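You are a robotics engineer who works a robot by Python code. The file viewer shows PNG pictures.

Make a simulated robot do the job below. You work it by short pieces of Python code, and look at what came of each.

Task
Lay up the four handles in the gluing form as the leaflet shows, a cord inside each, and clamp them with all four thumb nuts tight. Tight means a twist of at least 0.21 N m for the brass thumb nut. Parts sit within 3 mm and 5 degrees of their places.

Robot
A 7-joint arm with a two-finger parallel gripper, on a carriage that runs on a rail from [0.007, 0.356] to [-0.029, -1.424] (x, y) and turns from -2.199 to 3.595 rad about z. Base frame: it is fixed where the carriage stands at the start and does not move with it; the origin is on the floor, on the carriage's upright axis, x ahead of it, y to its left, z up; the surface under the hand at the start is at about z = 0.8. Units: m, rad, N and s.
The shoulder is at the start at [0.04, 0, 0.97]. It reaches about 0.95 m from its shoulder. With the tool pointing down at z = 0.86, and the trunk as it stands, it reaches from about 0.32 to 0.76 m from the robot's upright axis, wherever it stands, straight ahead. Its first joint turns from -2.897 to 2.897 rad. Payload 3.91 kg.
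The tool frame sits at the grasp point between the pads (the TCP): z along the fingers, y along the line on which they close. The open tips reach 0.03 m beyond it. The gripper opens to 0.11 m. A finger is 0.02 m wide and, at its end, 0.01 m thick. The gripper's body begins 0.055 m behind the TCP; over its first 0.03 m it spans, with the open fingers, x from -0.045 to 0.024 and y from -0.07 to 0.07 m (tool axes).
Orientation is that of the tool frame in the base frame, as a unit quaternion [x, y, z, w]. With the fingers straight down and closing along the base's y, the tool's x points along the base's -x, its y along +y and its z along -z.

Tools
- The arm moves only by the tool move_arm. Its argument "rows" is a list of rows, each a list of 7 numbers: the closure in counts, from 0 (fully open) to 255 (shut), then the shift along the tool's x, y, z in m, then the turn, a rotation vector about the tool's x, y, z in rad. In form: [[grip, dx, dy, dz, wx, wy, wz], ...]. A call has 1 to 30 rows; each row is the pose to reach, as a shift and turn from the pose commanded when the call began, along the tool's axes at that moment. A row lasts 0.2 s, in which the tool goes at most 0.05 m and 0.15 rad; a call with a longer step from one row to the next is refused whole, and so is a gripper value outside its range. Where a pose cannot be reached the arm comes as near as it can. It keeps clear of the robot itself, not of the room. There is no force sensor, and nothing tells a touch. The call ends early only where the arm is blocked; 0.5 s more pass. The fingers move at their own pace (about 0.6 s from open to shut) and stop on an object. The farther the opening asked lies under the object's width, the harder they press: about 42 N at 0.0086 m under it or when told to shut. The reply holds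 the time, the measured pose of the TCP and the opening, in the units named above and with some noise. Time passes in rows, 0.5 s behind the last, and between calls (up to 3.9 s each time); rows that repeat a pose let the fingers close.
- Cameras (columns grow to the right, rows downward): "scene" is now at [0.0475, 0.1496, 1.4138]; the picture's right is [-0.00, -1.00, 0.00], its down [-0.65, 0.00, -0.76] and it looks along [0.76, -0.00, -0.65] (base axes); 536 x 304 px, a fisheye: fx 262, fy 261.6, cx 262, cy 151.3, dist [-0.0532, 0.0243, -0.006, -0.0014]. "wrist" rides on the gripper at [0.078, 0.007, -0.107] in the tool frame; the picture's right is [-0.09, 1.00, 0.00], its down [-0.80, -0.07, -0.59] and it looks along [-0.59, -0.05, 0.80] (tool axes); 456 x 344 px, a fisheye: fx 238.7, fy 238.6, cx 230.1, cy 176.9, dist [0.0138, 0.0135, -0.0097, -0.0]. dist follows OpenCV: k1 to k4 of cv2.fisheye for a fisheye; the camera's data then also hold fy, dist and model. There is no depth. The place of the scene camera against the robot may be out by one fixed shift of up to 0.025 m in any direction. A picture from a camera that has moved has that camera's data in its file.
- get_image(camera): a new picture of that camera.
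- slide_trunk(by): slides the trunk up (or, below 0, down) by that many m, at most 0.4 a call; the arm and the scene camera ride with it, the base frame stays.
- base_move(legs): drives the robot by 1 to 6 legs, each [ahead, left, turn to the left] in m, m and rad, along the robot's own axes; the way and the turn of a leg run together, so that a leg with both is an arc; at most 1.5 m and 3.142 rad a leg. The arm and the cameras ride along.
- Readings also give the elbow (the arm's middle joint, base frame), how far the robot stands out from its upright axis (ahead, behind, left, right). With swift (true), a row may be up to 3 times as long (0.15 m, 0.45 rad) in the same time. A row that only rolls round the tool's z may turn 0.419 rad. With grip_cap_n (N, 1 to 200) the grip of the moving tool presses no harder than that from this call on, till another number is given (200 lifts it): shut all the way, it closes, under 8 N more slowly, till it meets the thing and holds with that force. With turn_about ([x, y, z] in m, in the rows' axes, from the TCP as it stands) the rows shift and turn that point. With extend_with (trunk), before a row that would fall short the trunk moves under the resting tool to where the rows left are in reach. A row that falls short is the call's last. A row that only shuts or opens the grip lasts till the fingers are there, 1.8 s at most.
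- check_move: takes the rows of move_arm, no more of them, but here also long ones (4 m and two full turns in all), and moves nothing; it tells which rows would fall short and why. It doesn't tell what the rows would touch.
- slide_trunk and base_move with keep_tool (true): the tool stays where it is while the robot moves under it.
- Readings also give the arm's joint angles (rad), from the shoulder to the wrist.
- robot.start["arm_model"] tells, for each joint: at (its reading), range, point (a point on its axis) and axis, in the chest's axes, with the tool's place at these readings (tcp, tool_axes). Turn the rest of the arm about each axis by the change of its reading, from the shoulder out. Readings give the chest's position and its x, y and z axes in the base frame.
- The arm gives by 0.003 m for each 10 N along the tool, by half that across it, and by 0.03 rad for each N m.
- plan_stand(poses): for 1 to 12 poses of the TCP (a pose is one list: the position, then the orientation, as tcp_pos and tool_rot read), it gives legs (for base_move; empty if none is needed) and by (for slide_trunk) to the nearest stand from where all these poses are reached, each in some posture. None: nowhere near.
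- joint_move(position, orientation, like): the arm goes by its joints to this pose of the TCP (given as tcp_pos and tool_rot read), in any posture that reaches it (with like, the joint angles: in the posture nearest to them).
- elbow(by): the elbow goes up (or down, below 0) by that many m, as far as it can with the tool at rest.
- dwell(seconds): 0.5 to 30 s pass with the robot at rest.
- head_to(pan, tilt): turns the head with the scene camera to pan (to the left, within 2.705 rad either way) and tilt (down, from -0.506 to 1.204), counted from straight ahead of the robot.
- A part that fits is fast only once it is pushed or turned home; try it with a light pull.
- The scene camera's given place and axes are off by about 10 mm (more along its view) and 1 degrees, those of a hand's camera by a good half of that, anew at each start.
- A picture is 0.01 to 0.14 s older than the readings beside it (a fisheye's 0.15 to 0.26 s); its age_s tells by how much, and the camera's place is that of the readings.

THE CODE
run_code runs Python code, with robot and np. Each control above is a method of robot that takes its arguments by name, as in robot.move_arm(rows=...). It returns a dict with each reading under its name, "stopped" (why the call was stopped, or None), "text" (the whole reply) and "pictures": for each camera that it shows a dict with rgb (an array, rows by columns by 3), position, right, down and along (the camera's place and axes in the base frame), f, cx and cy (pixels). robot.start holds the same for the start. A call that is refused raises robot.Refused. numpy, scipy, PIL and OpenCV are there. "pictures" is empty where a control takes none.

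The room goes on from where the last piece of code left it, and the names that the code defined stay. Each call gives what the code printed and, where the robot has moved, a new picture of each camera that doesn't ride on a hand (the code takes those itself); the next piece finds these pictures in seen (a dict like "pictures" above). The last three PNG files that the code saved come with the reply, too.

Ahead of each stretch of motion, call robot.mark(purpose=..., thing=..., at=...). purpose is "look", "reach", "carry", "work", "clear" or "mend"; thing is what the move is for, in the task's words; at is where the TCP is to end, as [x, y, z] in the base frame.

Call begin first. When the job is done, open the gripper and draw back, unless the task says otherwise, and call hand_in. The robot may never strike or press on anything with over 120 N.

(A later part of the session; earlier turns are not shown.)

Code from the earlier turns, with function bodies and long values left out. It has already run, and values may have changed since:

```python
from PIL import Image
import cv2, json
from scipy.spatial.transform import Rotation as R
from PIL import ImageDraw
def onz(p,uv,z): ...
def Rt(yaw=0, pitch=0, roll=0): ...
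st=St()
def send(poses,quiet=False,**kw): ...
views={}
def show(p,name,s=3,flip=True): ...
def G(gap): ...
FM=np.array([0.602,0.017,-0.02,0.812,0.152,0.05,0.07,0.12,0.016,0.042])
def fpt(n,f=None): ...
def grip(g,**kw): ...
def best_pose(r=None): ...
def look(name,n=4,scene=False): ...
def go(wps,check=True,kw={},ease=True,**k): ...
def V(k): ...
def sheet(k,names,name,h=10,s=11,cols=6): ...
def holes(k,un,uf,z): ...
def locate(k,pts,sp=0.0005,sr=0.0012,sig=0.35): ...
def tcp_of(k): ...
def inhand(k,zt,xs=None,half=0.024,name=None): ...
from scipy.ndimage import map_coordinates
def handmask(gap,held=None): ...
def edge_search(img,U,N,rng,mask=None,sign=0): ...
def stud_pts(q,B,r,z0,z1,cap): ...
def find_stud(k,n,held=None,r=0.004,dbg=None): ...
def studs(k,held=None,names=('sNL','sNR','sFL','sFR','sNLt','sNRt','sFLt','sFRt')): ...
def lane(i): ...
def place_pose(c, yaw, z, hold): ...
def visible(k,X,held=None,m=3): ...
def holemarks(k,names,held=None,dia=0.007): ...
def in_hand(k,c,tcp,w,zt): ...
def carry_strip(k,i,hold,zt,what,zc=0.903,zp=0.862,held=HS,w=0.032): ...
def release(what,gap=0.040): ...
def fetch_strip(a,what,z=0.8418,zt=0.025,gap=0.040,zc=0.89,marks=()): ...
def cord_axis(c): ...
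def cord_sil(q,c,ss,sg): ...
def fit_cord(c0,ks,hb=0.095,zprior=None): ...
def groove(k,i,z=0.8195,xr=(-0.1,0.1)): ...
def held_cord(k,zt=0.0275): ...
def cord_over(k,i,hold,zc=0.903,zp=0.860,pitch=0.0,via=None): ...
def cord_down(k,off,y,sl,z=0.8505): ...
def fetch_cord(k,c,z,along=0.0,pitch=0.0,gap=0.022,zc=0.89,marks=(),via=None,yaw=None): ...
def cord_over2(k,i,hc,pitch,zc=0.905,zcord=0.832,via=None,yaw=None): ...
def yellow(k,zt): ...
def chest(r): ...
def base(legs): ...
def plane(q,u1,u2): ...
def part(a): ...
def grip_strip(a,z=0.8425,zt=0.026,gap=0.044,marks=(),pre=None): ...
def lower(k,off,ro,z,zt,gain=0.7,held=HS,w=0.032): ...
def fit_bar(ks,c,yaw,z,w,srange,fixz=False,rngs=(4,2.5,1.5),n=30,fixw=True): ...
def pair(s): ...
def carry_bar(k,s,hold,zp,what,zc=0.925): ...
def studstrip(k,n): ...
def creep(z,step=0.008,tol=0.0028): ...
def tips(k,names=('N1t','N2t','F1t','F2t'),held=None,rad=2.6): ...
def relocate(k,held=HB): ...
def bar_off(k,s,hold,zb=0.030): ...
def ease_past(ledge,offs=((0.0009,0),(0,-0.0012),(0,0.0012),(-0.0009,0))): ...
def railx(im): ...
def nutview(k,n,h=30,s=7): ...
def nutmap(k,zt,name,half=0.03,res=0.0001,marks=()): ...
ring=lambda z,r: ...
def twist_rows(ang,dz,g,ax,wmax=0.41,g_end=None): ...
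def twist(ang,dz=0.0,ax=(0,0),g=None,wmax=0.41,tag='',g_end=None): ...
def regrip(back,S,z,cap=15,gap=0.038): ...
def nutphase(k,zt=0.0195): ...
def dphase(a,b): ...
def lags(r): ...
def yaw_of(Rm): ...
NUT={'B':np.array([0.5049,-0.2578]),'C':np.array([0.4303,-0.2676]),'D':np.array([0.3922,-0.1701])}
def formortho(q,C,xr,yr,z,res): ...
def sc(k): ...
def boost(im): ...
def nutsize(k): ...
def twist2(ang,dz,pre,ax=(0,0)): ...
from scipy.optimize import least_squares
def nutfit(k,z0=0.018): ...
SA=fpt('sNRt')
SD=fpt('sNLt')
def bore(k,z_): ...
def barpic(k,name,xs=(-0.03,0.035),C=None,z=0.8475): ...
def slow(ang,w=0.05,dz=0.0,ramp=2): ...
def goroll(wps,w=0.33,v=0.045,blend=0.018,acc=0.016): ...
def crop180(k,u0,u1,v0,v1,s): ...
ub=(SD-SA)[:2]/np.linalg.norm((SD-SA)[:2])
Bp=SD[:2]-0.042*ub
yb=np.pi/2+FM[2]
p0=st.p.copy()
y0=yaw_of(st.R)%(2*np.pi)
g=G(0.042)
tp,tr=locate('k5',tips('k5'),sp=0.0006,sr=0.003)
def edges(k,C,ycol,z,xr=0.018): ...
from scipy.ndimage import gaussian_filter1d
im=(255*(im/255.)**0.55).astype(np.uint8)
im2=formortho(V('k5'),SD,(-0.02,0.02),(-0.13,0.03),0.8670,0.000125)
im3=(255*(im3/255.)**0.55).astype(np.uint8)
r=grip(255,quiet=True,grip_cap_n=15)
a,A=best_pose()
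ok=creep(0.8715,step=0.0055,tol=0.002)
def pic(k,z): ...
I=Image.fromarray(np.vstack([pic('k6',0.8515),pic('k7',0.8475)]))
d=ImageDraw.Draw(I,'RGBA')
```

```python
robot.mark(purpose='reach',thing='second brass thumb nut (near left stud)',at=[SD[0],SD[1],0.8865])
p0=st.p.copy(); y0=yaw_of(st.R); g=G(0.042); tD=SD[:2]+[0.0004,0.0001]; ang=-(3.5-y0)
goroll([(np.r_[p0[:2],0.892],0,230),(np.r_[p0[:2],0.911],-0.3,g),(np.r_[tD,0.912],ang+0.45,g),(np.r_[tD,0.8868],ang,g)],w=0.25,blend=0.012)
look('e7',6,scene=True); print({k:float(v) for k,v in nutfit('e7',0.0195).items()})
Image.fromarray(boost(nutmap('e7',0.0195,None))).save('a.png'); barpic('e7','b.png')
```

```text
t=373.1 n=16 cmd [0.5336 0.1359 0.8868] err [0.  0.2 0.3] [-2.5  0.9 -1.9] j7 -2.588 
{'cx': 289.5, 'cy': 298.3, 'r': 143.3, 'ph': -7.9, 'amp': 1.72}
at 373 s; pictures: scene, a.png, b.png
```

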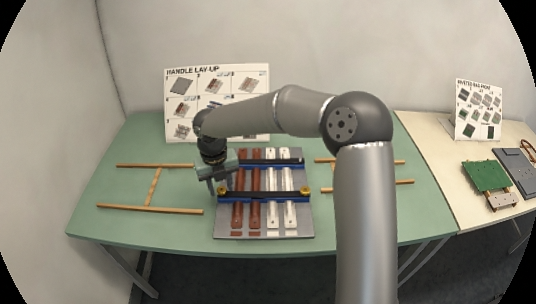

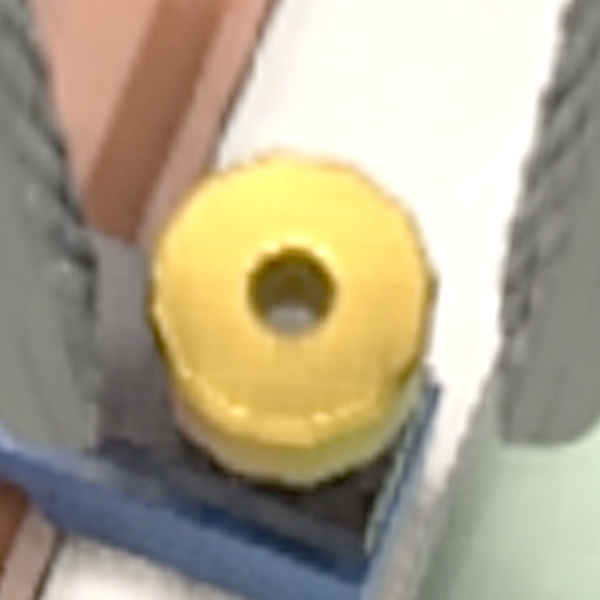

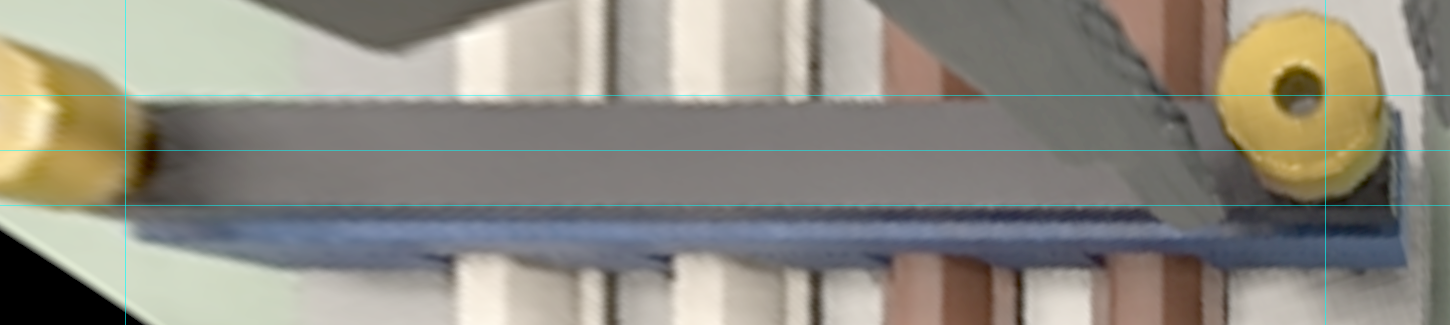

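```python
robot.mark(purpose='work',thing='second brass thumb nut (near left stud)',at=[SD[0],SD[1],0.882])
def fl(d): return {k:float(v) for k,v in d.items()}
TD=np.array([0.5331,0.1359,0])
def regrip2(back,T,z,cap): regrip(back,T-[0.0003,-0.0005,0],z,cap=cap)
send([(np.r_[TD[:2],st.p[2]],st.R,255)],quiet=True,grip_cap_n=15)
r=grip(255,quiet=True,grip_cap_n=15); print(r['finger_gap'])
look('e8',3); print(fl(nutfit('e8',0.0195)))
a,lag=twist2(6.0,0.0012,0.002)
look('e9',3); print(fl(nutfit('e9',0.0195)))
Image.fromarray(np.hstack([bore('e8',0.0195),bore('e9',0.0195),bore('nAt2',0.0195)])).save('a.png')
```

```text
0.0291
{'cx': 296.6, 'cy': 305.9, 'r': 146.3, 'ph': -7.1, 'amp': 1.74}
t=378.6 z 0.8851 err [-0.5 -1.3  1.5] lag -0.6 gap 0.0291 j7 2.693 
{'cx': 285.3, 'cy': 147.8, 'r': 158.6, 'ph': -2.1, 'amp': 5.23}
at 379 s; pictures: scene, a.png
```

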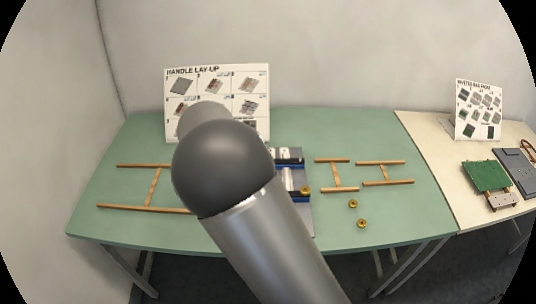

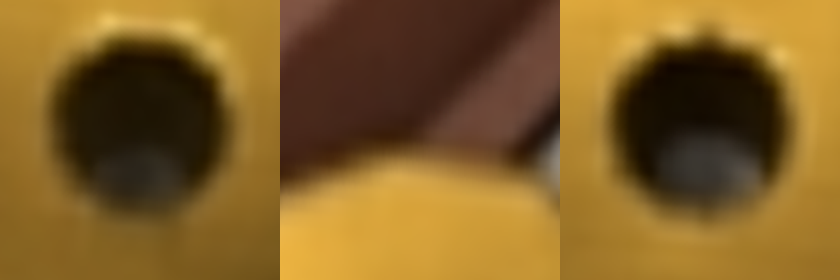

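```python
def nutfit(k,z0=0.0195):
    im=nutmap(k,z0,None).astype(np.float32); yb=(im[...,1]-im[...,2])/(im.sum(2)/3+15); yb=cv2.GaussianBlur(yb,(0,0),1.5)
    cx,cy=298.,296.; th=np.radians(np.arange(-100,100.1,2.)); rr=np.arange(112,180.,0.5)
    for it in range(4):
        prof=map_coordinates(yb,[cy-np.cos(th)[:,None]*rr,cx+np.sin(th)[:,None]*rr],order=1)
        lv=0.5*(prof[:,:14].mean(1)+prof[:,-14:].mean(1)); r=rr[0]+0.5*(prof>lv[:,None]).sum(1)
        A=np.c_[np.ones_like(th),np.sin(th),np.cos(th),np.cos(12*th),np.sin(12*th)]
        c=least_squares(lambda c:A@c-r,np.r_[143.,0,0,0,0],loss='soft_l1').x; cx+=c[1]; cy-=c[2]
    return dict(cx=round(float(cx),1),cy=round(float(cy),1),r=round(float(c[0]),1),ph=round(float(np.degrees(np.arctan2(c[4],c[3]))/12),1),amp=round(float(np.hypot(c[3],c[4])),2))
for k in('e8','e9','nAt2','a12_1'): print(k,nutfit(k))
z=0.8851
for j in range(2):
    regrip2(6.02,TD,z-0.0001,cap=200)
    look('e10_%d'%j,3); print(nutfit('e10_%d'%j))
    a,lag=twist(6.02,0.0012); z=0.5*(a[2]+z-0.0012)
    look('e11_%d'%j,3); print(nutfit('e11_%d'%j))
Image.fromarray(np.hstack([bore(k,0.0195) for k in('e9','e11_0','e11_1','nAt7','a12_1')])).save('a.png')
```

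```text
e8 {'cx': 296.7, 'cy': 305.6, 'r': 145.7, 'ph': -6.9, 'amp': 1.86}
e9 {'cx': 295.2, 'cy': 293.8, 'r': 142.1, 'ph': -8.4, 'amp': 1.87}
nAt2 {'cx': 297.7, 'cy': 294.3, 'r': 146.4, 'ph': 3.6, 'amp': 1.29}
a12_1 {'cx': 297.8, 'cy': 299.0, 'r': 147.7, 'ph': -13.6, 'amp': 1.58}
  back: err [-0.9 -0.5 -0. ] j7 -2.606
  gap 0.0286
{'cx': 297.1, 'cy': 297.8, 'r': 146.2, 'ph': 11.1, 'amp': 1.89}
 t=386.9 turn 6.02 z 0.8840 err [-0.3 -0.5  0.2] lag mrad -3.7 gap 0.0286 j7 2.702 elbow [0.218, 0.0584, 1.2545] 
{'cx': 296.5, 'cy': 291.8, 'r': 144.8, 'ph': 11.7, 'amp': 1.68}
  back: err [-0.   0.3  0.6] j7 -2.604
  gap 0.0289
{'cx': 296.6, 'cy': 303.7, 'r': 145.3, 'ph': -6.7, 'amp': 1.4}
 t=395.2 turn 6.02 z 0.8827 err [-0.6 -0.3  0.1] lag mrad -5.1 gap 0.0289 j7 2.7 elbow [0.22, 0.0583, 1.2568] 
{'cx': 296.3, 'cy': 299.5, 'r': 144.3, 'ph': -9.7, 'amp': 0.99}
at 395 s; pictures: scene, a.png
```

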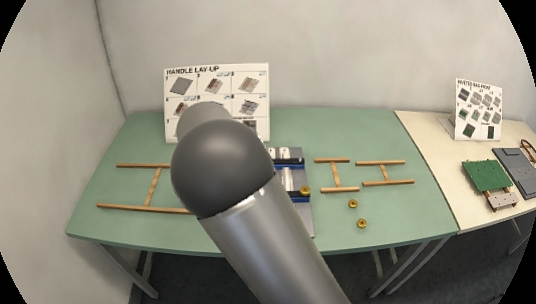

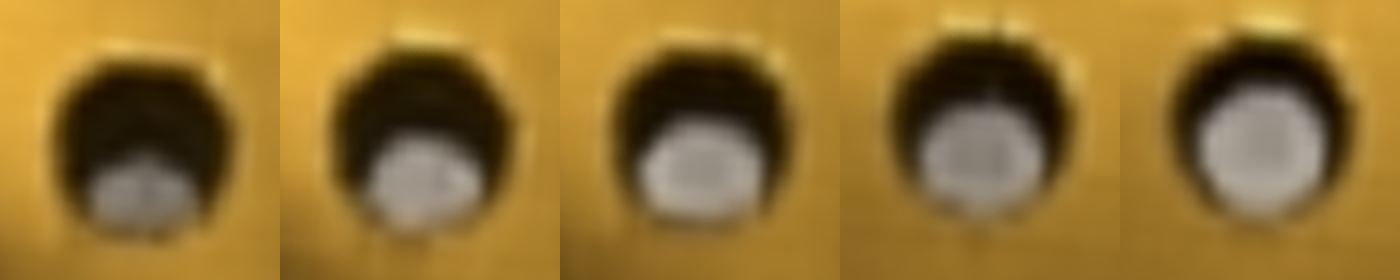

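```python
def stroke(ang,dz,slow_n=4):
    """clockwise stroke that slows toward its end"""
    tailw=[0.30,0.22,0.15,0.10][-slow_n:]; rest=ang-sum(tailw); n=int(np.ceil(rest/0.41+0.4)); w=np.ones(n); w[0]=0.6; w=w/w.sum()*rest
    while w.max()>0.41: n+=1; w=np.ones(n); w[0]=0.6; w=w/w.sum()*rest
    f=np.cumsum(np.r_[w,tailw]); rows=[[float(st.g),0.,0.,float(dz*t/ang),0.,0.,float(t)] for t in f]
    r=robot.move_arm(rows=rows); st.p=st.p+st.R.apply(rows[-1][1:4]); st.R=st.R*R.from_rotvec([0,0,ang]); st.last=r
    a,A=best_pose(); lag=np.mean(lags(r)); print('t=%.1f'%r['clock'],'z',a[2].round(4),'err',np.round((a-st.p)*1000,1),'lag',lag.round(1),'gap',r['finger_gap'],'j7',r['joint angles'][6],r['stopped'] or '')
    if r['stopped'] or 'short' in r['text']: print(r['text']); raise RuntimeError('stopped')
    return a,lag/1000
regrip2(6.02,TD,z-0.0001,cap=200)
look('e12',3); f0=nutfit('e12'); print(f0,lags(st.last))
a,lag=stroke(6.02,0.0012)
look('e13',3); f1=nutfit('e13'); print(f1,'slip mod 30',dphase(f1['ph'],f0['ph']))
Image.fromarray(np.hstack([bore(k,0.0195) for k in('e11_1','e13','a12_1','m6','m9')])).save('a.png')
```

```text
back: err [-0.4  0.4  0.2] j7 -2.599
  gap 0.0286
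{'cx': 296.9, 'cy': 307.5, 'r': 145.4, 'ph': 11.5, 'amp': 1.85} [np.float64(1.5), np.float64(2.1), np.float64(1.9)]
t=404.0 z 0.8818 err [-0.4 -0.5  0.4] lag -8.1 gap 0.0286 j7 2.704 
{'cx': 296.2, 'cy': 301.6, 'r': 143.6, 'ph': 10.1, 'amp': 1.58} slip mod 30 -1.4000000000000004
at 404 s; pictures: scene, a.png
```

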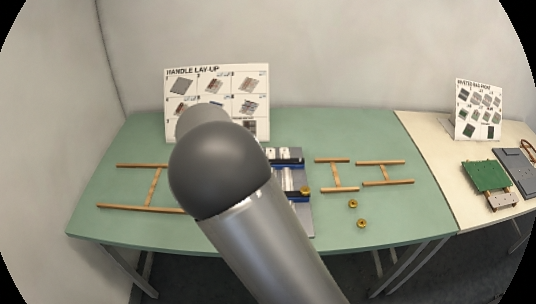

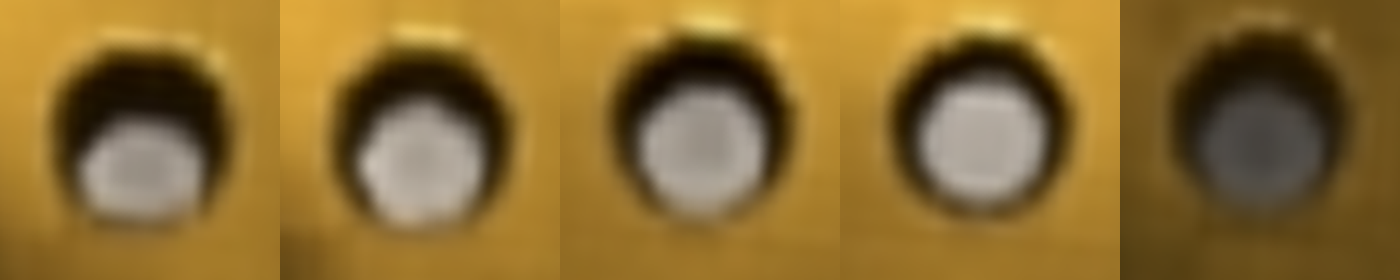

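```python
regrip2(4.2,TD,0.8812,cap=200)
look('e14',3); f1=nutfit('e14'); print(f1,lags(st.last))
for i in range(4):
    f0=f1
    a,lag=slow(0.96,0.24,0.00015)
    look('e15_%d'%i,3); f1=nutfit('e15_%d'%i); sl=dphase(f1['ph'],f0['ph']-12)-12; print(f1,'slip mod 30',round(sl,1),'(-25 if it stands)')
    if sl<-4.5 or lag>0.009: break
Image.fromarray(np.hstack([bore(k,0.0195) for k in('e13','e15_%d'%i,'a12_1','m6','m9')])).save('a.png')
```

```text
back: err [-0.  -0.1 -0.8] j7 -0.997
  gap 0.0285
{'cx': 299.2, 'cy': 302.6, 'r': 147.7, 'ph': 9.8, 'amp': 1.95} [np.float64(0.7), np.float64(-1.1), np.float64(-0.4)]
t=409.2 z 0.8802 err [ 0.5  0.2 -0.8] lag -5.2 gap 0.0285 j7 -0.152 
{'cx': 298.9, 'cy': 301.0, 'r': 145.7, 'ph': 10.2, 'amp': 1.66} slip mod 30 0.4 (-25 if it stands)
t=410.4 z 0.8802 err [ 0.5 -0.  -0.7] lag -7.2 gap 0.0285 j7 0.695 
{'cx': 300.1, 'cy': 301.3, 'r': 146.4, 'ph': 11.2, 'amp': 1.72} slip mod 30 1.0 (-25 if it stands)
t=411.5 z 0.8795 err [-0.1  0.2 -1.2] lag 5.5 gap 0.0285 j7 1.534 
{'cx': 300.4, 'cy': 293.0, 'r': 145.3, 'ph': 10.0, 'amp': 1.57} slip mod 30 -1.2 (-25 if it stands)
t=412.6 z 0.8807 err [0.3 0.5 0.1] lag 19.3 gap 0.0288 j7 2.361 
{'cx': 298.4, 'cy': 289.2, 'r': 147.7, 'ph': 12.8, 'amp': 1.51} slip mod 30 2.8 (-25 if it stands)
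at 413 s; pictures: scene, a.png
```

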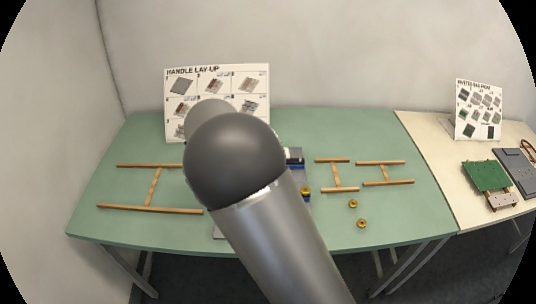

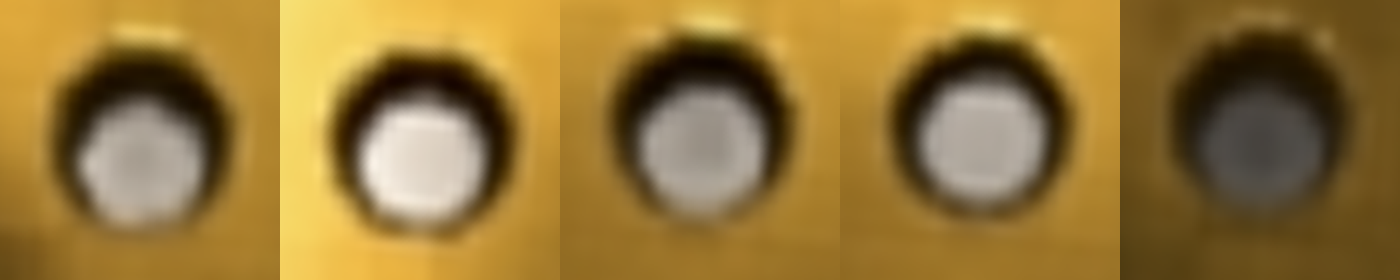

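```python
release('second brass thumb nut',0.042)
robot.mark(purpose='reach',thing='first brass thumb nut (near right stud)',at=[SA[0],SA[1],0.8815])
p0=st.p.copy(); y0=yaw_of(st.R); print(y0); g=G(0.042); TA=np.r_[SA[:2]+[0.0002,-0.0003],0]; ang=-(2.2-y0)
goroll([(np.r_[p0[:2],0.910],-0.4,g),(np.r_[TA[:2],0.911],ang+0.6,g),(np.r_[TA[:2],0.8815],ang,g)],w=0.28)
look('m10',6,scene=True); print(nutfit('m10'))
Image.fromarray(boost(nutmap('m10',0.0195,None))).save('a.png'); barpic('m10','b.png')
```

```text
-2.14
t=418.0 n=23 cmd [ 0.5287 -0.1047  0.8815] err [-0.4  1.8  2. ] [0.1 0.1 0.5] j7 -1.99 
{'cx': 287.9, 'cy': 318.2, 'r': 142.1, 'ph': 3.8, 'amp': 1.56}
at 418 s; pictures: scene, a.png, b.png
```

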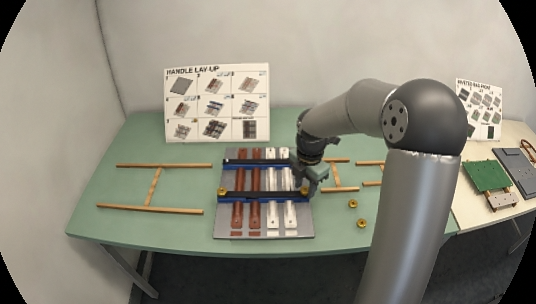

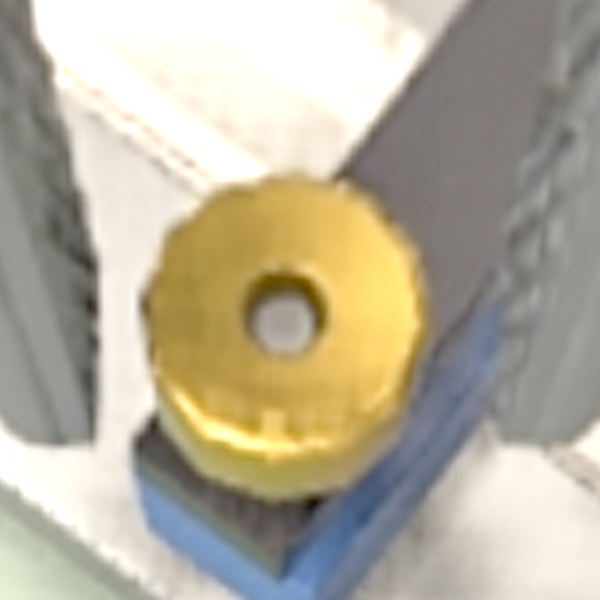

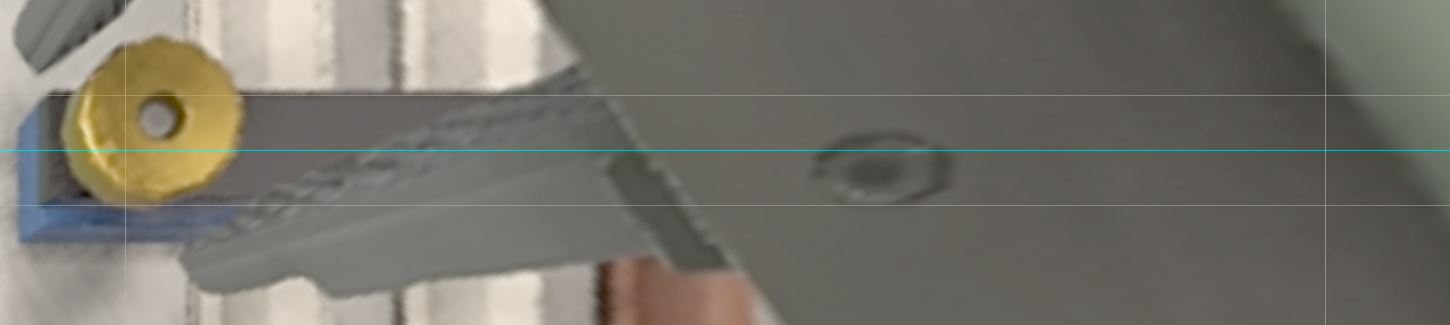

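```python
robot.mark(purpose='work',thing='first brass thumb nut (near right stud), tighten',at=[SA[0],SA[1],0.881])
r=grip(255,quiet=True,grip_cap_n=200); a,_=best_pose(); print(r['finger_gap'],np.round((a-st.p)*1000,1),lags(r))
look('m11',3); f1=nutfit('m11'); print(f1)
for i in range(5):
    f0=f1
    a,lag=slow(0.96,0.24,0.00015)
    look('m12_%d'%i,3); f1=nutfit('m12_%d'%i); sl=dphase(f1['ph'],f0['ph']-12)-12; print(f1,'slip mod 30',round(sl,1),'(-25 if it stands)')
    if sl<-4.5 or lag>0.011: break
Image.fromarray(np.hstack([bore(k,0.0195) for k in('m11','m12_%d'%i,'a12_1','m6','m9')])).save('a.png')
```

```text
0.0287 [-0.6  1.2  1.6] [np.float64(-1.3), np.float64(-1.5), np.float64(-0.9)]
{'cx': 300.7, 'cy': 323.4, 'r': 142.8, 'ph': 5.2, 'amp': 1.47}
t=419.9 z 0.8825 err [-0.3  0.3  1.2] lag 7.2 gap 0.0287 j7 -1.145 
{'cx': 296.6, 'cy': 307.8, 'r': 143.6, 'ph': -4.5, 'amp': 1.2} slip mod 30 -9.7 (-25 if it stands)
at 420 s; pictures: scene, a.png
```

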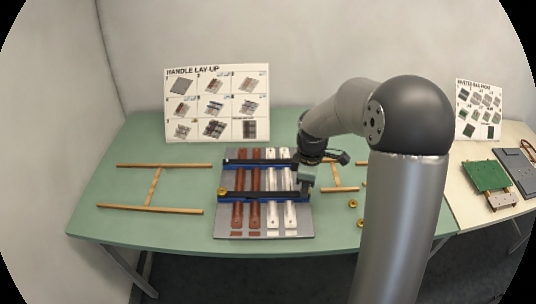

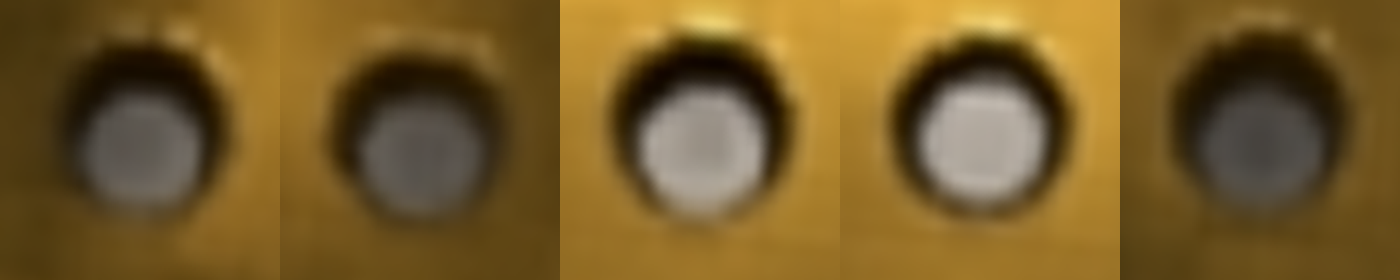

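```python
for i in range(4):
    f0=f1
    a,lag=slow(0.42,0.14,0.0003 if i==0 else 0)
    look('m13_%d'%i,3); f1=nutfit('m13_%d'%i); sl=dphase(f1['ph'],f0['ph']-12)-12; print(f1,'slip',round(sl,1),'of -24')
    if sl<-19: break
Image.fromarray(np.hstack([nutmap('m12_0',0.0195,None),nutmap('m13_%d'%i,0.0195,None)])).save('a.png')
```

```text
t=420.9 z 0.8816 err [-0.5 -0.1  0.5] lag 7.3 gap 0.0286 j7 -0.77 
{'cx': 297.4, 'cy': 306.2, 'r': 142.5, 'ph': 8.4, 'amp': 1.67} slip -17.1 of -24
t=421.8 z 0.8818 err [-0.3  0.5  0.7] lag 12.6 gap 0.0288 j7 -0.393 
{'cx': 299.5, 'cy': 306.3, 'r': 144.2, 'ph': -10.0, 'amp': 2.31} slip -18.4 of -24
t=422.8 z 0.8814 err [-0.7 -0.2  0.4] lag 11.7 gap 0.0286 j7 -0.017 
{'cx': 298.9, 'cy': 308.7, 'r': 143.5, 'ph': -2.9, 'amp': 1.53} slip -22.9 of -24
at 423 s; pictures: scene, a.png
```

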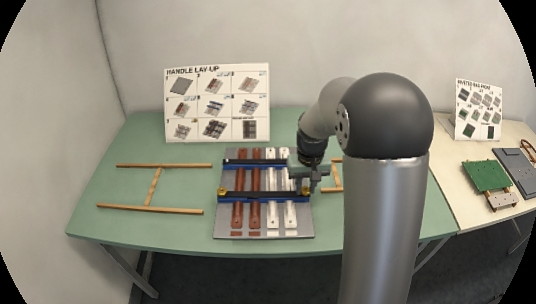

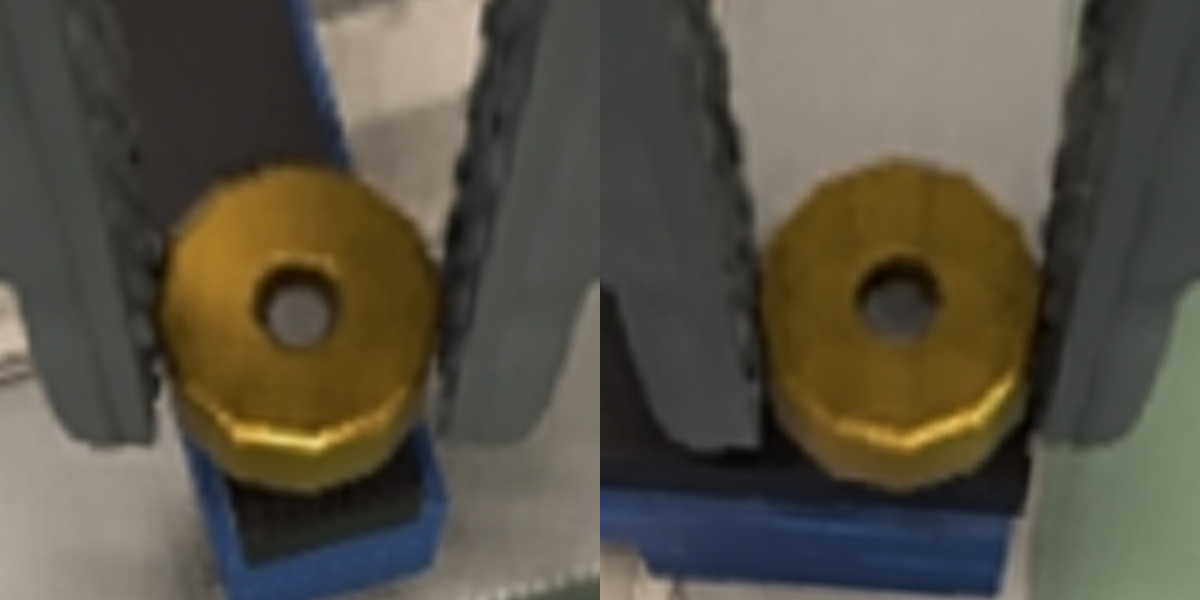

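```python
release('first brass thumb nut',0.042)
N=NUT['B']; robot.mark(purpose='reach',thing='third brass thumb nut',at=[N[0],N[1],0.8342])
p0=st.p.copy(); y0=yaw_of(st.R); print(y0); g=G(0.042)
go([(np.r_[p0[:2],0.912],Rt(y0,0),g),(np.r_[N,0.900],Rt(0.3,0),g),(np.r_[N,0.8345],Rt(0.3,0),g,0.02)],blend=[0.018,0.03])
look('b0',4); a,A=best_pose(); zB=a[2]-0.8145; print(zB,nutfit('b0',zB)); im=nutmap('b0',zB,'b.png'); show(views['b0'],'a.png',2)
```

```text
-0.020000000000000195
t=425.8 n=11 cmd [ 0.5049 -0.2578  0.8345] err mm [ 0.1  0.3 -0.6] mrad [ 0.8 -0.4 -1.2] gap 0.0426
0.019449576973677107 {'cx': 301.8, 'cy': 322.1, 'r': 146.6, 'ph': 9.5, 'amp': 1.37}
at 426 s; pictures: scene, b.png, a.png
```

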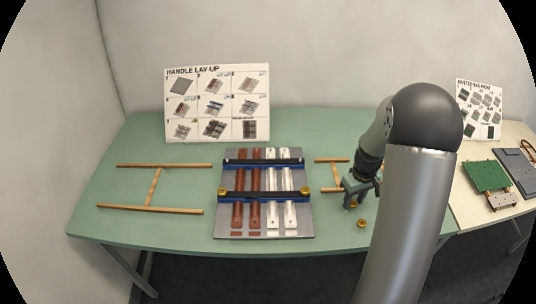

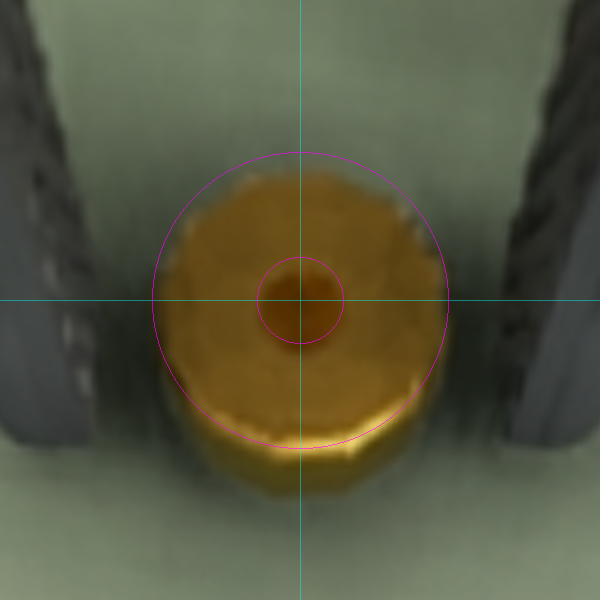

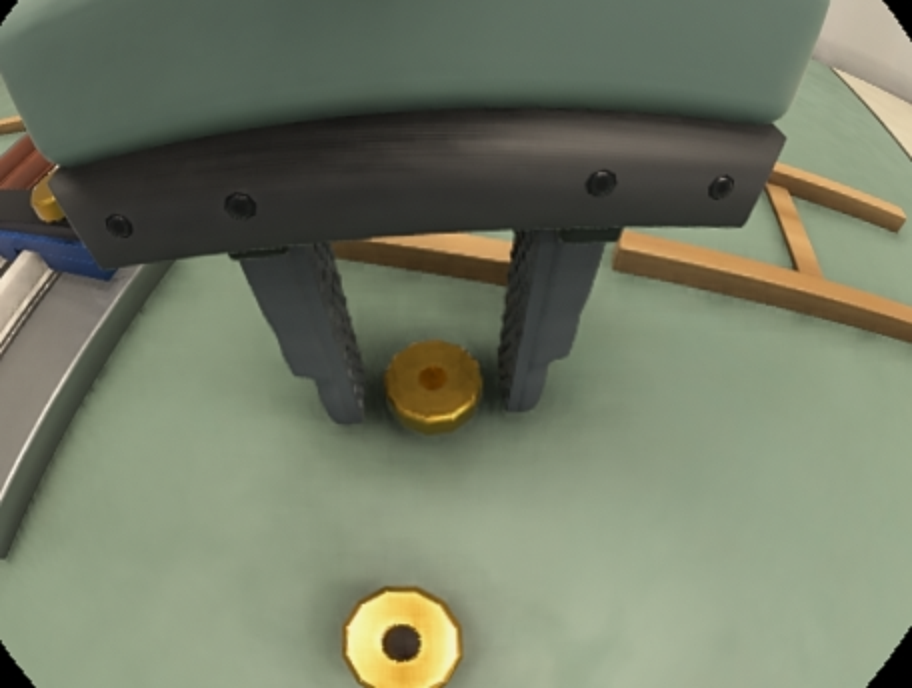

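```python
print('C',onz(V('b0'),(255.0,22.0),0.8145),NUT['C'])
r=grip(255,quiet=True,grip_cap_n=15); print(r['finger_gap'])
look('b1',4); a,A=best_pose(); zB=a[2]-0.8145; print(zB,nutfit('b1',zB))
S=fpt('sFRt'); off=np.array([0.0015,0,0]); print(S)
robot.mark(purpose='carry',thing='third brass thumb nut to the far right stud',at=[S[0],S[1],0.8865])
p0=st.p.copy(); y1=3.25; R1=Rt(y1,0); tgt=S[:2]-R1.apply(off)[:2]; ang=-(y1-yaw_of(st.R))
goroll([(np.r_[p0[:2],0.897],-0.3,255),(np.r_[tgt+(p0[:2]-tgt)*0.12,0.914],ang+0.35,255),(np.r_[tgt,0.903],ang,255)],w=0.22,blend=0.03)
look('b2',4); show(views['b2'],'a.png',2); im=nutmap('b2',zB,'b.png'); print(nutfit('b2',zB),tips('b2'))
```

```text
C [ 0.42935723 -0.26737543  0.8145    ] [ 0.4303 -0.2676]
0.0294
0.019685765860586235 {'cx': 299.0, 'cy': 313.3, 'r': 147.6, 'ph': 12.2, 'amp': 1.55}
[ 0.66838597 -0.10714478  0.85946857]
t=431.2 n=19 cmd [ 0.6669 -0.1073  0.903 ] err [-0.4  1.2 -0.9] [-2.9  1.6 -4.8] j7 -2.972 
{'cx': 297.6, 'cy': 309.4, 'r': 144.6, 'ph': 12.9, 'amp': 1.64} {'F1t': (17.88, 43.11), 'F2t': (57.93, 30.58)}
at 431 s; pictures: scene, a.png, b.png
```

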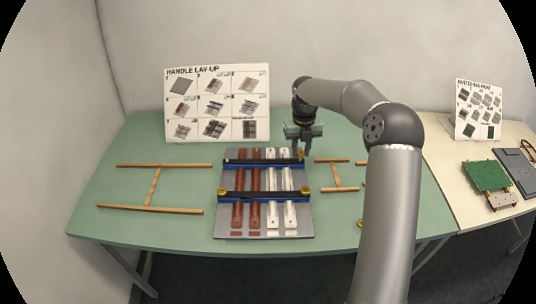

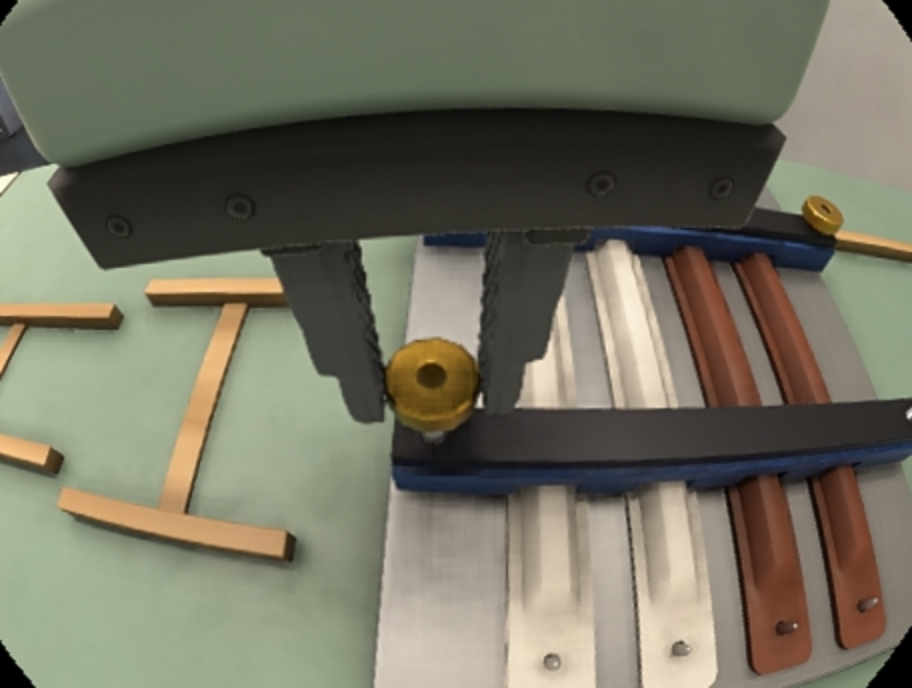

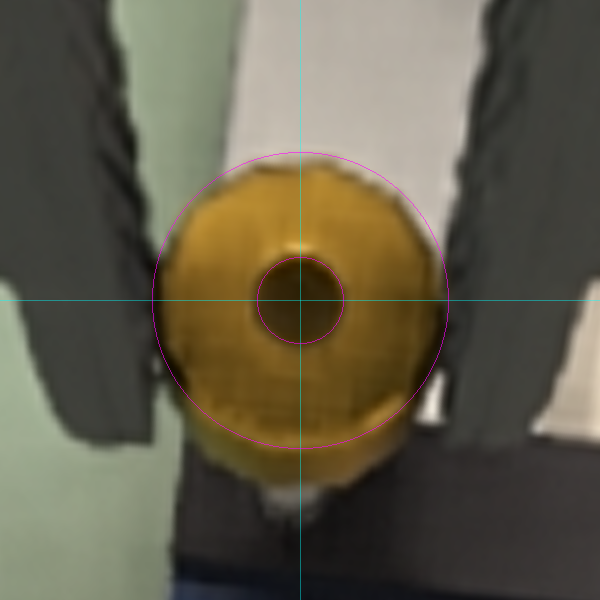

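```python
tp,tr=locate('b2',tips('b2'),sp=0.0006,sr=0.004)
a,A=best_pose(); off=np.array([0.0008,0,0.034]); n1=tp+tr.apply(off); n2=a+A.apply(off); print(np.round(n1,4),np.round(n2,4),np.round(S,4))
e=S-0.5*(n1+n2); t=st.p+[e[0],e[1],0]; t[2]=0.8905
go([(t,st.R,255)])
a,A=best_pose(); print('nut axis',np.round(a+A.apply(off),4))
if a[2]-st.p[2]<0.002: print(creep(0.8843,step=0.0065,tol=0.0035))
look('b3',4); print(nutfit('b3',zB)); Image.fromarray(np.hstack([boost(bore('b3',zB)),boost(bore('nAs',0.0195)),boost(bore('e8',0.0195))])).save('a.png')
```

```text
b2 shift [ 0.1  0.   0.1  1.7 -0.7  0.4] res [-0.1  0.2  0.1 -0.2]
[ 0.6674 -0.1059  0.8681] [ 0.6672 -0.1061  0.8681] [ 0.6684 -0.1071  0.8595]
t=432.1 n=4 cmd [ 0.668  -0.1084  0.8905] err mm [-0.7  0.2  0.1] mrad [-2.7  1.5  3.1] gap 0.0293
nut axis [ 0.6681 -0.1083  0.8566]
cmd z 0.8843 tcp [ 0.6677 -0.1074  0.8866] err [-0.3  1.   2.3] [-1.7  0.4  4.3]
True
{'cx': 297.7, 'cy': 311.9, 'r': 145.1, 'ph': 12.5, 'amp': 1.65}
at 433 s; pictures: scene, a.png
```

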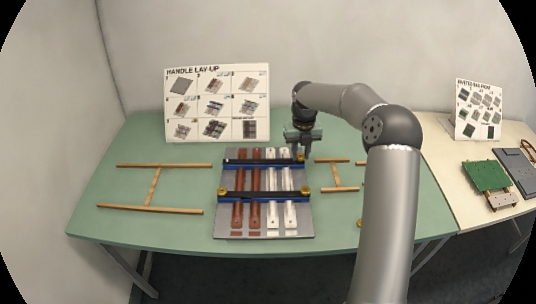

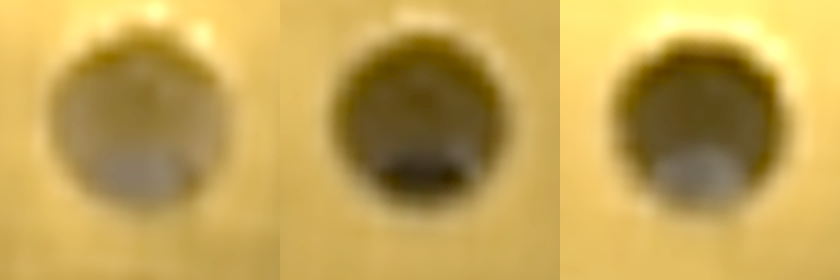

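```python
SB=S.copy(); robot.mark(purpose='work',thing='third brass thumb nut (far right stud)',at=[S[0],S[1],0.882])
a,lag=twist2(6.1,0.0010,0.0,ax=(0.0008,0))
look('b4',3); print(nutfit('b4',zB)); z=a[2]; print(np.round(a,4))
TB=np.array([0.6688,-0.1076,0])
Image.fromarray(np.hstack([bore('b3',zB),bore('b4',zB),bore('nAt2',0.0195)])).save('a.png')
```

```text
t=436.4 z 0.8851 err [-0.3  1.1  1.8] lag 0.2 gap 0.0293 j7 2.496 
{'cx': 297.7, 'cy': 311.2, 'r': 146.2, 'ph': 11.3, 'amp': 1.33}
[ 0.6677 -0.1074  0.8851]
at 436 s; pictures: scene, a.png
```

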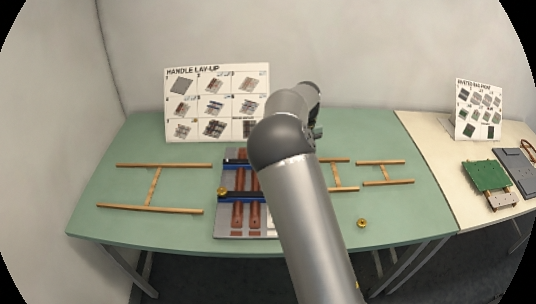

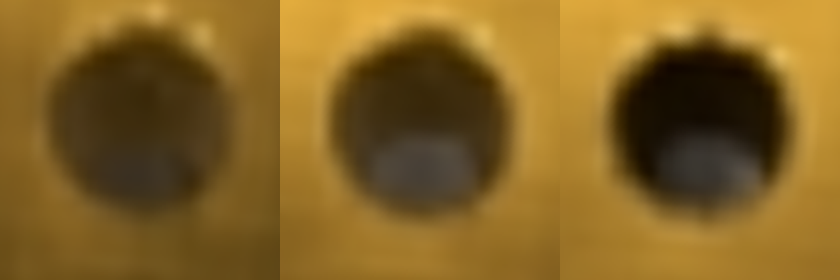

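```python
for j in range(3):
    regrip2(6.1,TB,z-0.0001,cap=200)
    look('b5_%d'%j,3); f0=nutfit('b5_%d'%j); print(f0)
    a,lag=twist(6.1,0.0012); z=0.5*(a[2]+z-0.0012)
    look('b6_%d'%j,3); f1=nutfit('b6_%d'%j); print(f1,'slip',dphase(f1['ph'],f0['ph']))
    if abs(dphase(f1['ph'],f0['ph']))>5: break
Image.fromarray(np.hstack([bore(k,0.0195) for k in('b6_0','b6_%d'%j,'e13','a12_1','m9')])).save('a.png')
```

```text
back: err [-0.4  0.   0.3] j7 -2.974
  gap 0.0286
{'cx': 297.3, 'cy': 308.2, 'r': 143.8, 'ph': -2.0, 'amp': 0.93}
 t=445.0 turn 6.10 z 0.8846 err [-1.   0.4  0.8] lag mrad -1.3 gap 0.0284 j7 2.505 elbow [0.3342, -0.0099, 1.1836] 
{'cx': 296.6, 'cy': 306.7, 'r': 144.1, 'ph': -0.8, 'amp': 0.88} slip 1.1999999999999993
  back: err [-0.7  0.4  0.4] j7 -2.979
  gap 0.0285
{'cx': 297.6, 'cy': 308.2, 'r': 143.6, 'ph': -13.0, 'amp': 1.83}
 t=453.4 turn 6.10 z 0.8830 err [-1.   0.3  0.1] lag mrad -3.9 gap 0.0285 j7 2.51 elbow [0.3315, -0.0086, 1.185] 
{'cx': 296.7, 'cy': 307.5, 'r': 144.4, 'ph': -12.0, 'amp': 1.92} slip 1.0
  back: err [-0.1  0.4  0.2] j7 -2.974
  gap 0.0284
{'cx': 297.4, 'cy': 302.1, 'r': 143.8, 'ph': 10.6, 'amp': 1.66}
 t=461.7 turn 6.10 z 0.8823 err [-0.5  0.5  0.6] lag mrad 1.4 gap 0.0284 j7 2.498 elbow [0.3339, -0.0105, 1.1848] 
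{'cx': 297.3, 'cy': 301.5, 'r': 144.7, 'ph': 10.0, 'amp': 1.42} slip -0.5999999999999996
at 462 s; pictures: scene, a.png
```

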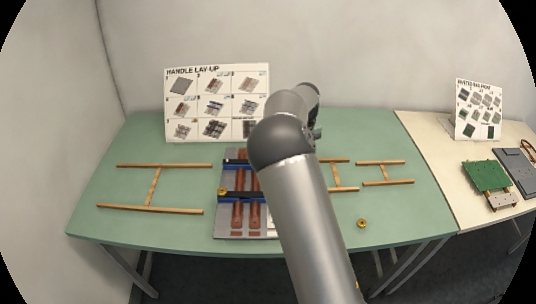

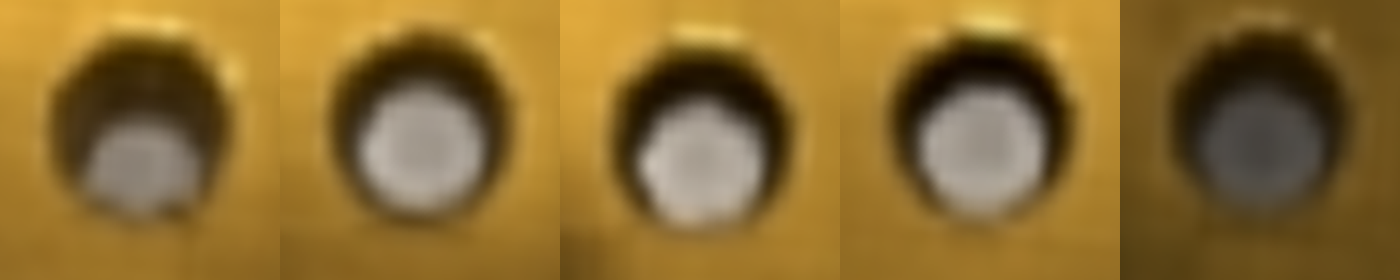

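```python
release('third brass thumb nut',0.042)
look('b7',8,scene=True)
SC=fpt('sFLt'); t_=tips('b7'); print(t_)
barpic('b7','b.png',C=0.5*(SB+SC))
N=np.array([0.4294,-0.2676]); robot.mark(purpose='reach',thing='fourth brass thumb nut',at=[N[0],N[1],0.8342])
p0=st.p.copy(); y0=yaw_of(st.R); print(y0); g=G(0.042); ang=-(0.0-y0)
goroll([(np.r_[p0[:2],0.914],-0.3,g),(np.r_[N,0.905],ang+0.25,g),(np.r_[N,0.8345],ang,g)],w=0.22,blend=[0.018,0.03])
look('c0',4,scene=True); a,A=best_pose(); zC=a[2]-0.8145; print(zC,nutfit('c0',zC)); im=nutmap('c0',zC,'a.png')
Image.fromarray(np.vstack([sc('m8_s'),sc('c0_s')])).save('c.png')
```

```text
{}
-2.8499999999999996
t=466.5 n=20 cmd [ 0.4294 -0.2676  0.8345] err [-0.4  0.3  2.2] [2.1 1.8 4.8] j7 -0.536 
0.022224331768751937 {'cx': 301.0, 'cy': 285.1, 'r': 145.4, 'ph': -0.2, 'amp': 1.68}
at 467 s; pictures: scene, b.png, a.png, c.png
```

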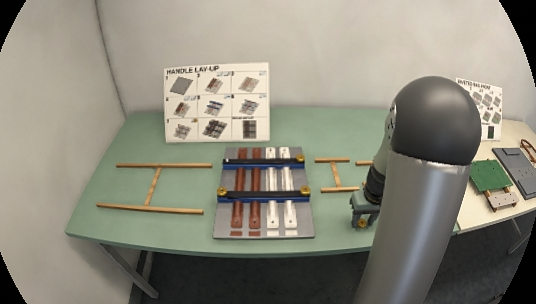

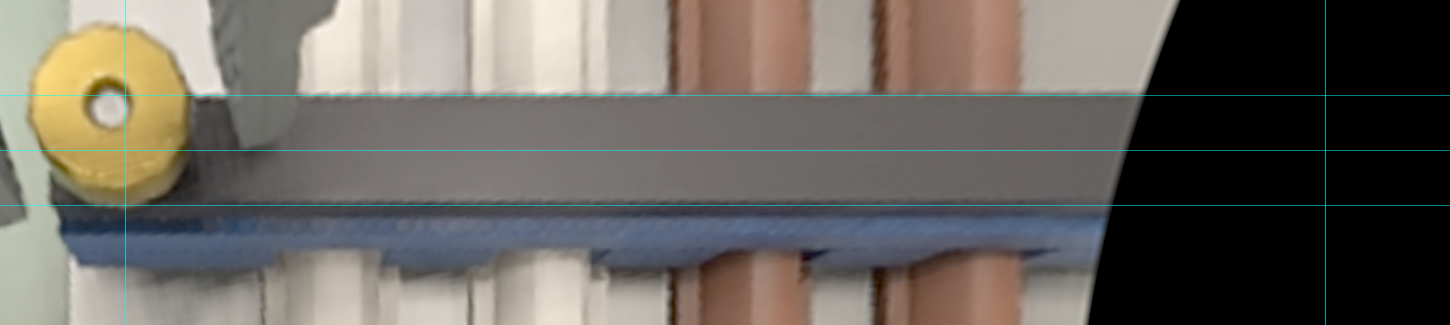

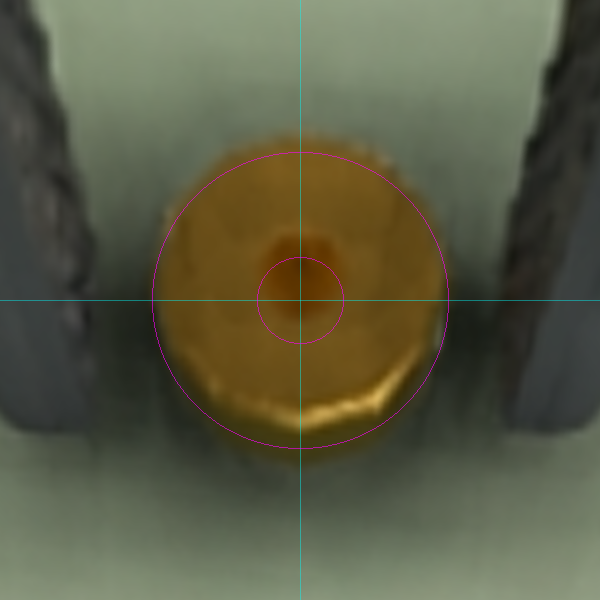

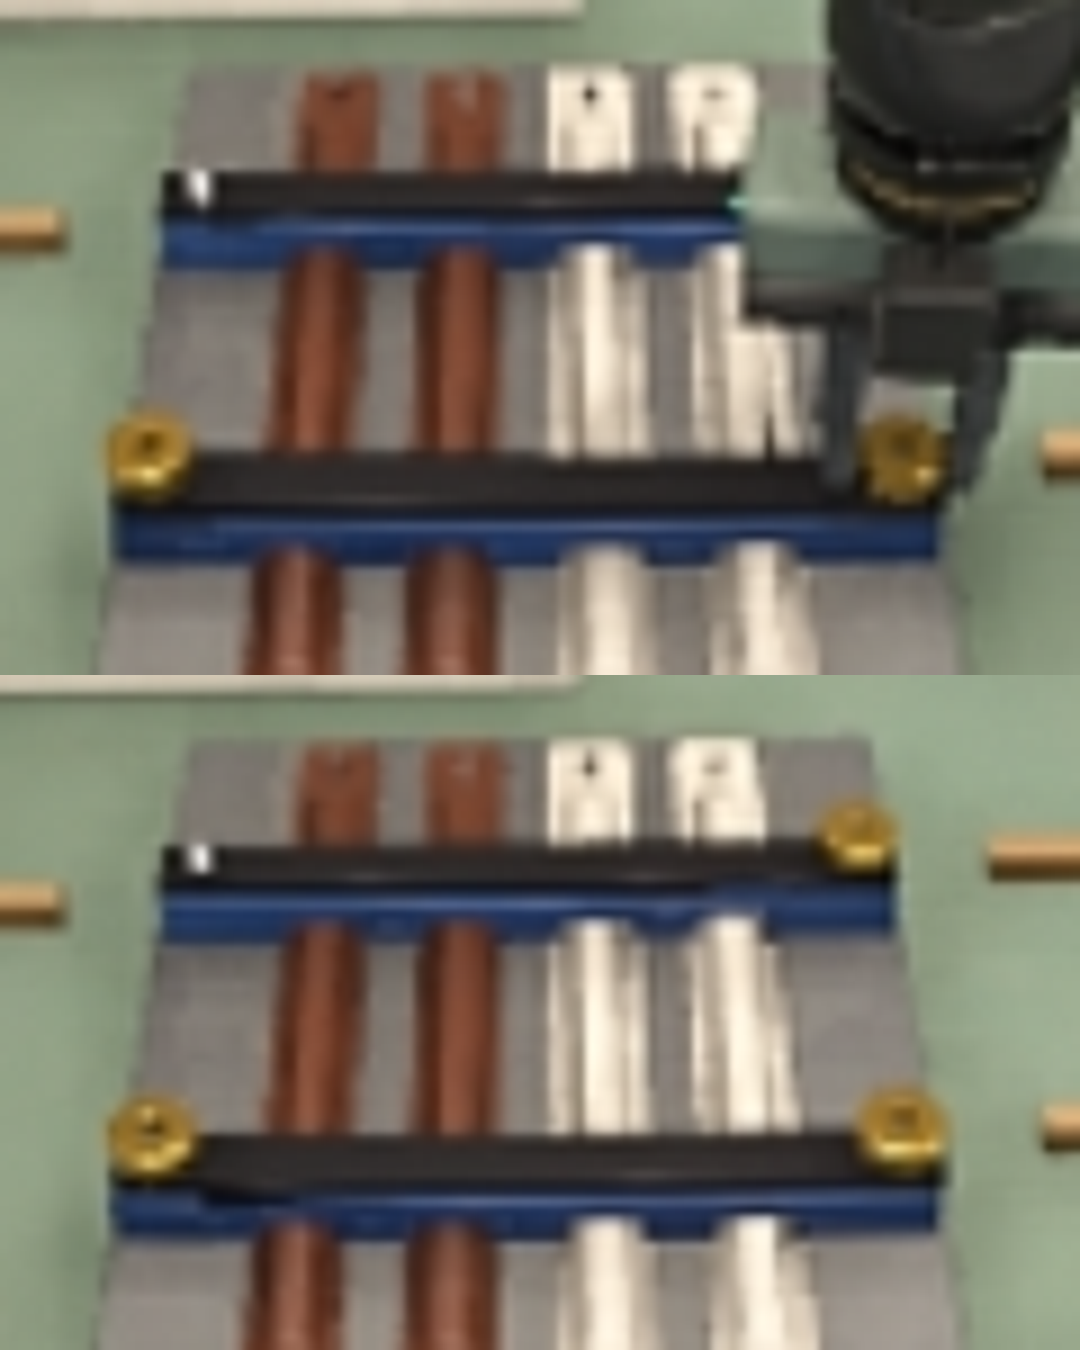

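```python
r=grip(255,quiet=True,grip_cap_n=15); print(r['finger_gap'])
look('c1',4); a,A=best_pose(); zC=a[2]-0.8145; print(zC,nutfit('c1',zC)); im=nutmap('c1',zC,'a.png')
S=SC; y1=3.5; ang=-(y1-yaw_of(st.R)); d=st.R.inv().apply(np.r_[S[:2],0.886]-st.p)
rows=[[255.,0,0,-0.06,0,0,-0.3]]+[[255.]+list(map(float,d))+[0,0,float(ang+x)] for x in(0,1.5,3,4.5,6.1)]
print(robot.check_move(rows=rows)['text'])
```

```text
0.0296
0.022354510133283823 {'cx': 298.4, 'cy': 295.5, 'r': 146.8, 'ph': -1.0, 'amp': 1.89}
every row is in reach
at 468 s; pictures: scene, a.png
```

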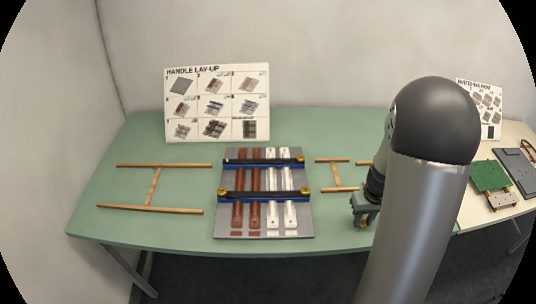

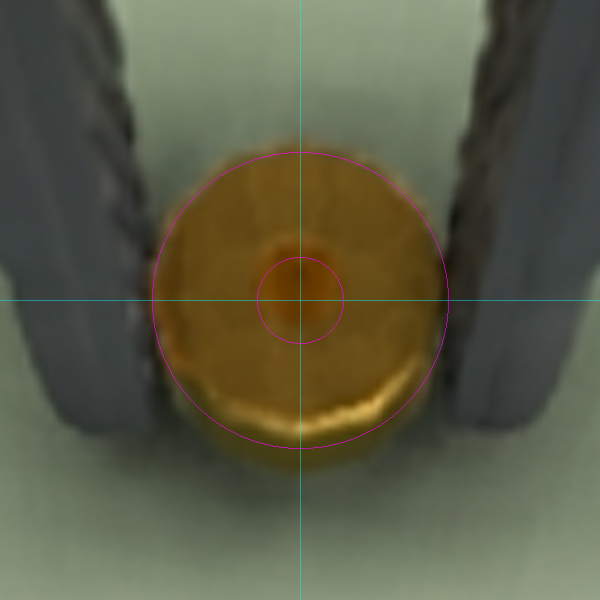

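```python
off=np.array([-0.0008,0,0.0365]); robot.mark(purpose='carry',thing='fourth brass thumb nut to the far left stud',at=[S[0],S[1],0.889])
p0=st.p.copy(); R1=Rt(y1,0); tgt=S[:2]-R1.apply(off)[:2]+[0.0004,0]
goroll([(np.r_[p0[:2],0.924],-0.3,255),(np.r_[tgt+(p0[:2]-tgt)*0.07,0.924],ang+0.25,255),(np.r_[tgt,0.906],ang,255)],w=0.22,blend=[0.045,0.025])
look('c2',4); show(views['c2'],'a.png',2); im=nutmap('c2',zC,'b.png'); print(nutfit('c2',zC),tips('c2'))
```

```text
t=472.5 n=21 cmd [0.6742 0.1333 0.906 ] err [-1.3  1.9  1. ] [-1.1 -0.1  1.4] j7 -2.951 
{'cx': 296.1, 'cy': 291.8, 'r': 146.4, 'ph': 0.7, 'amp': 1.4} {'F1t': (328.44, 44.47), 'F2t': (377.84, 70.44)}
at 472 s; pictures: scene, a.png, b.png
```

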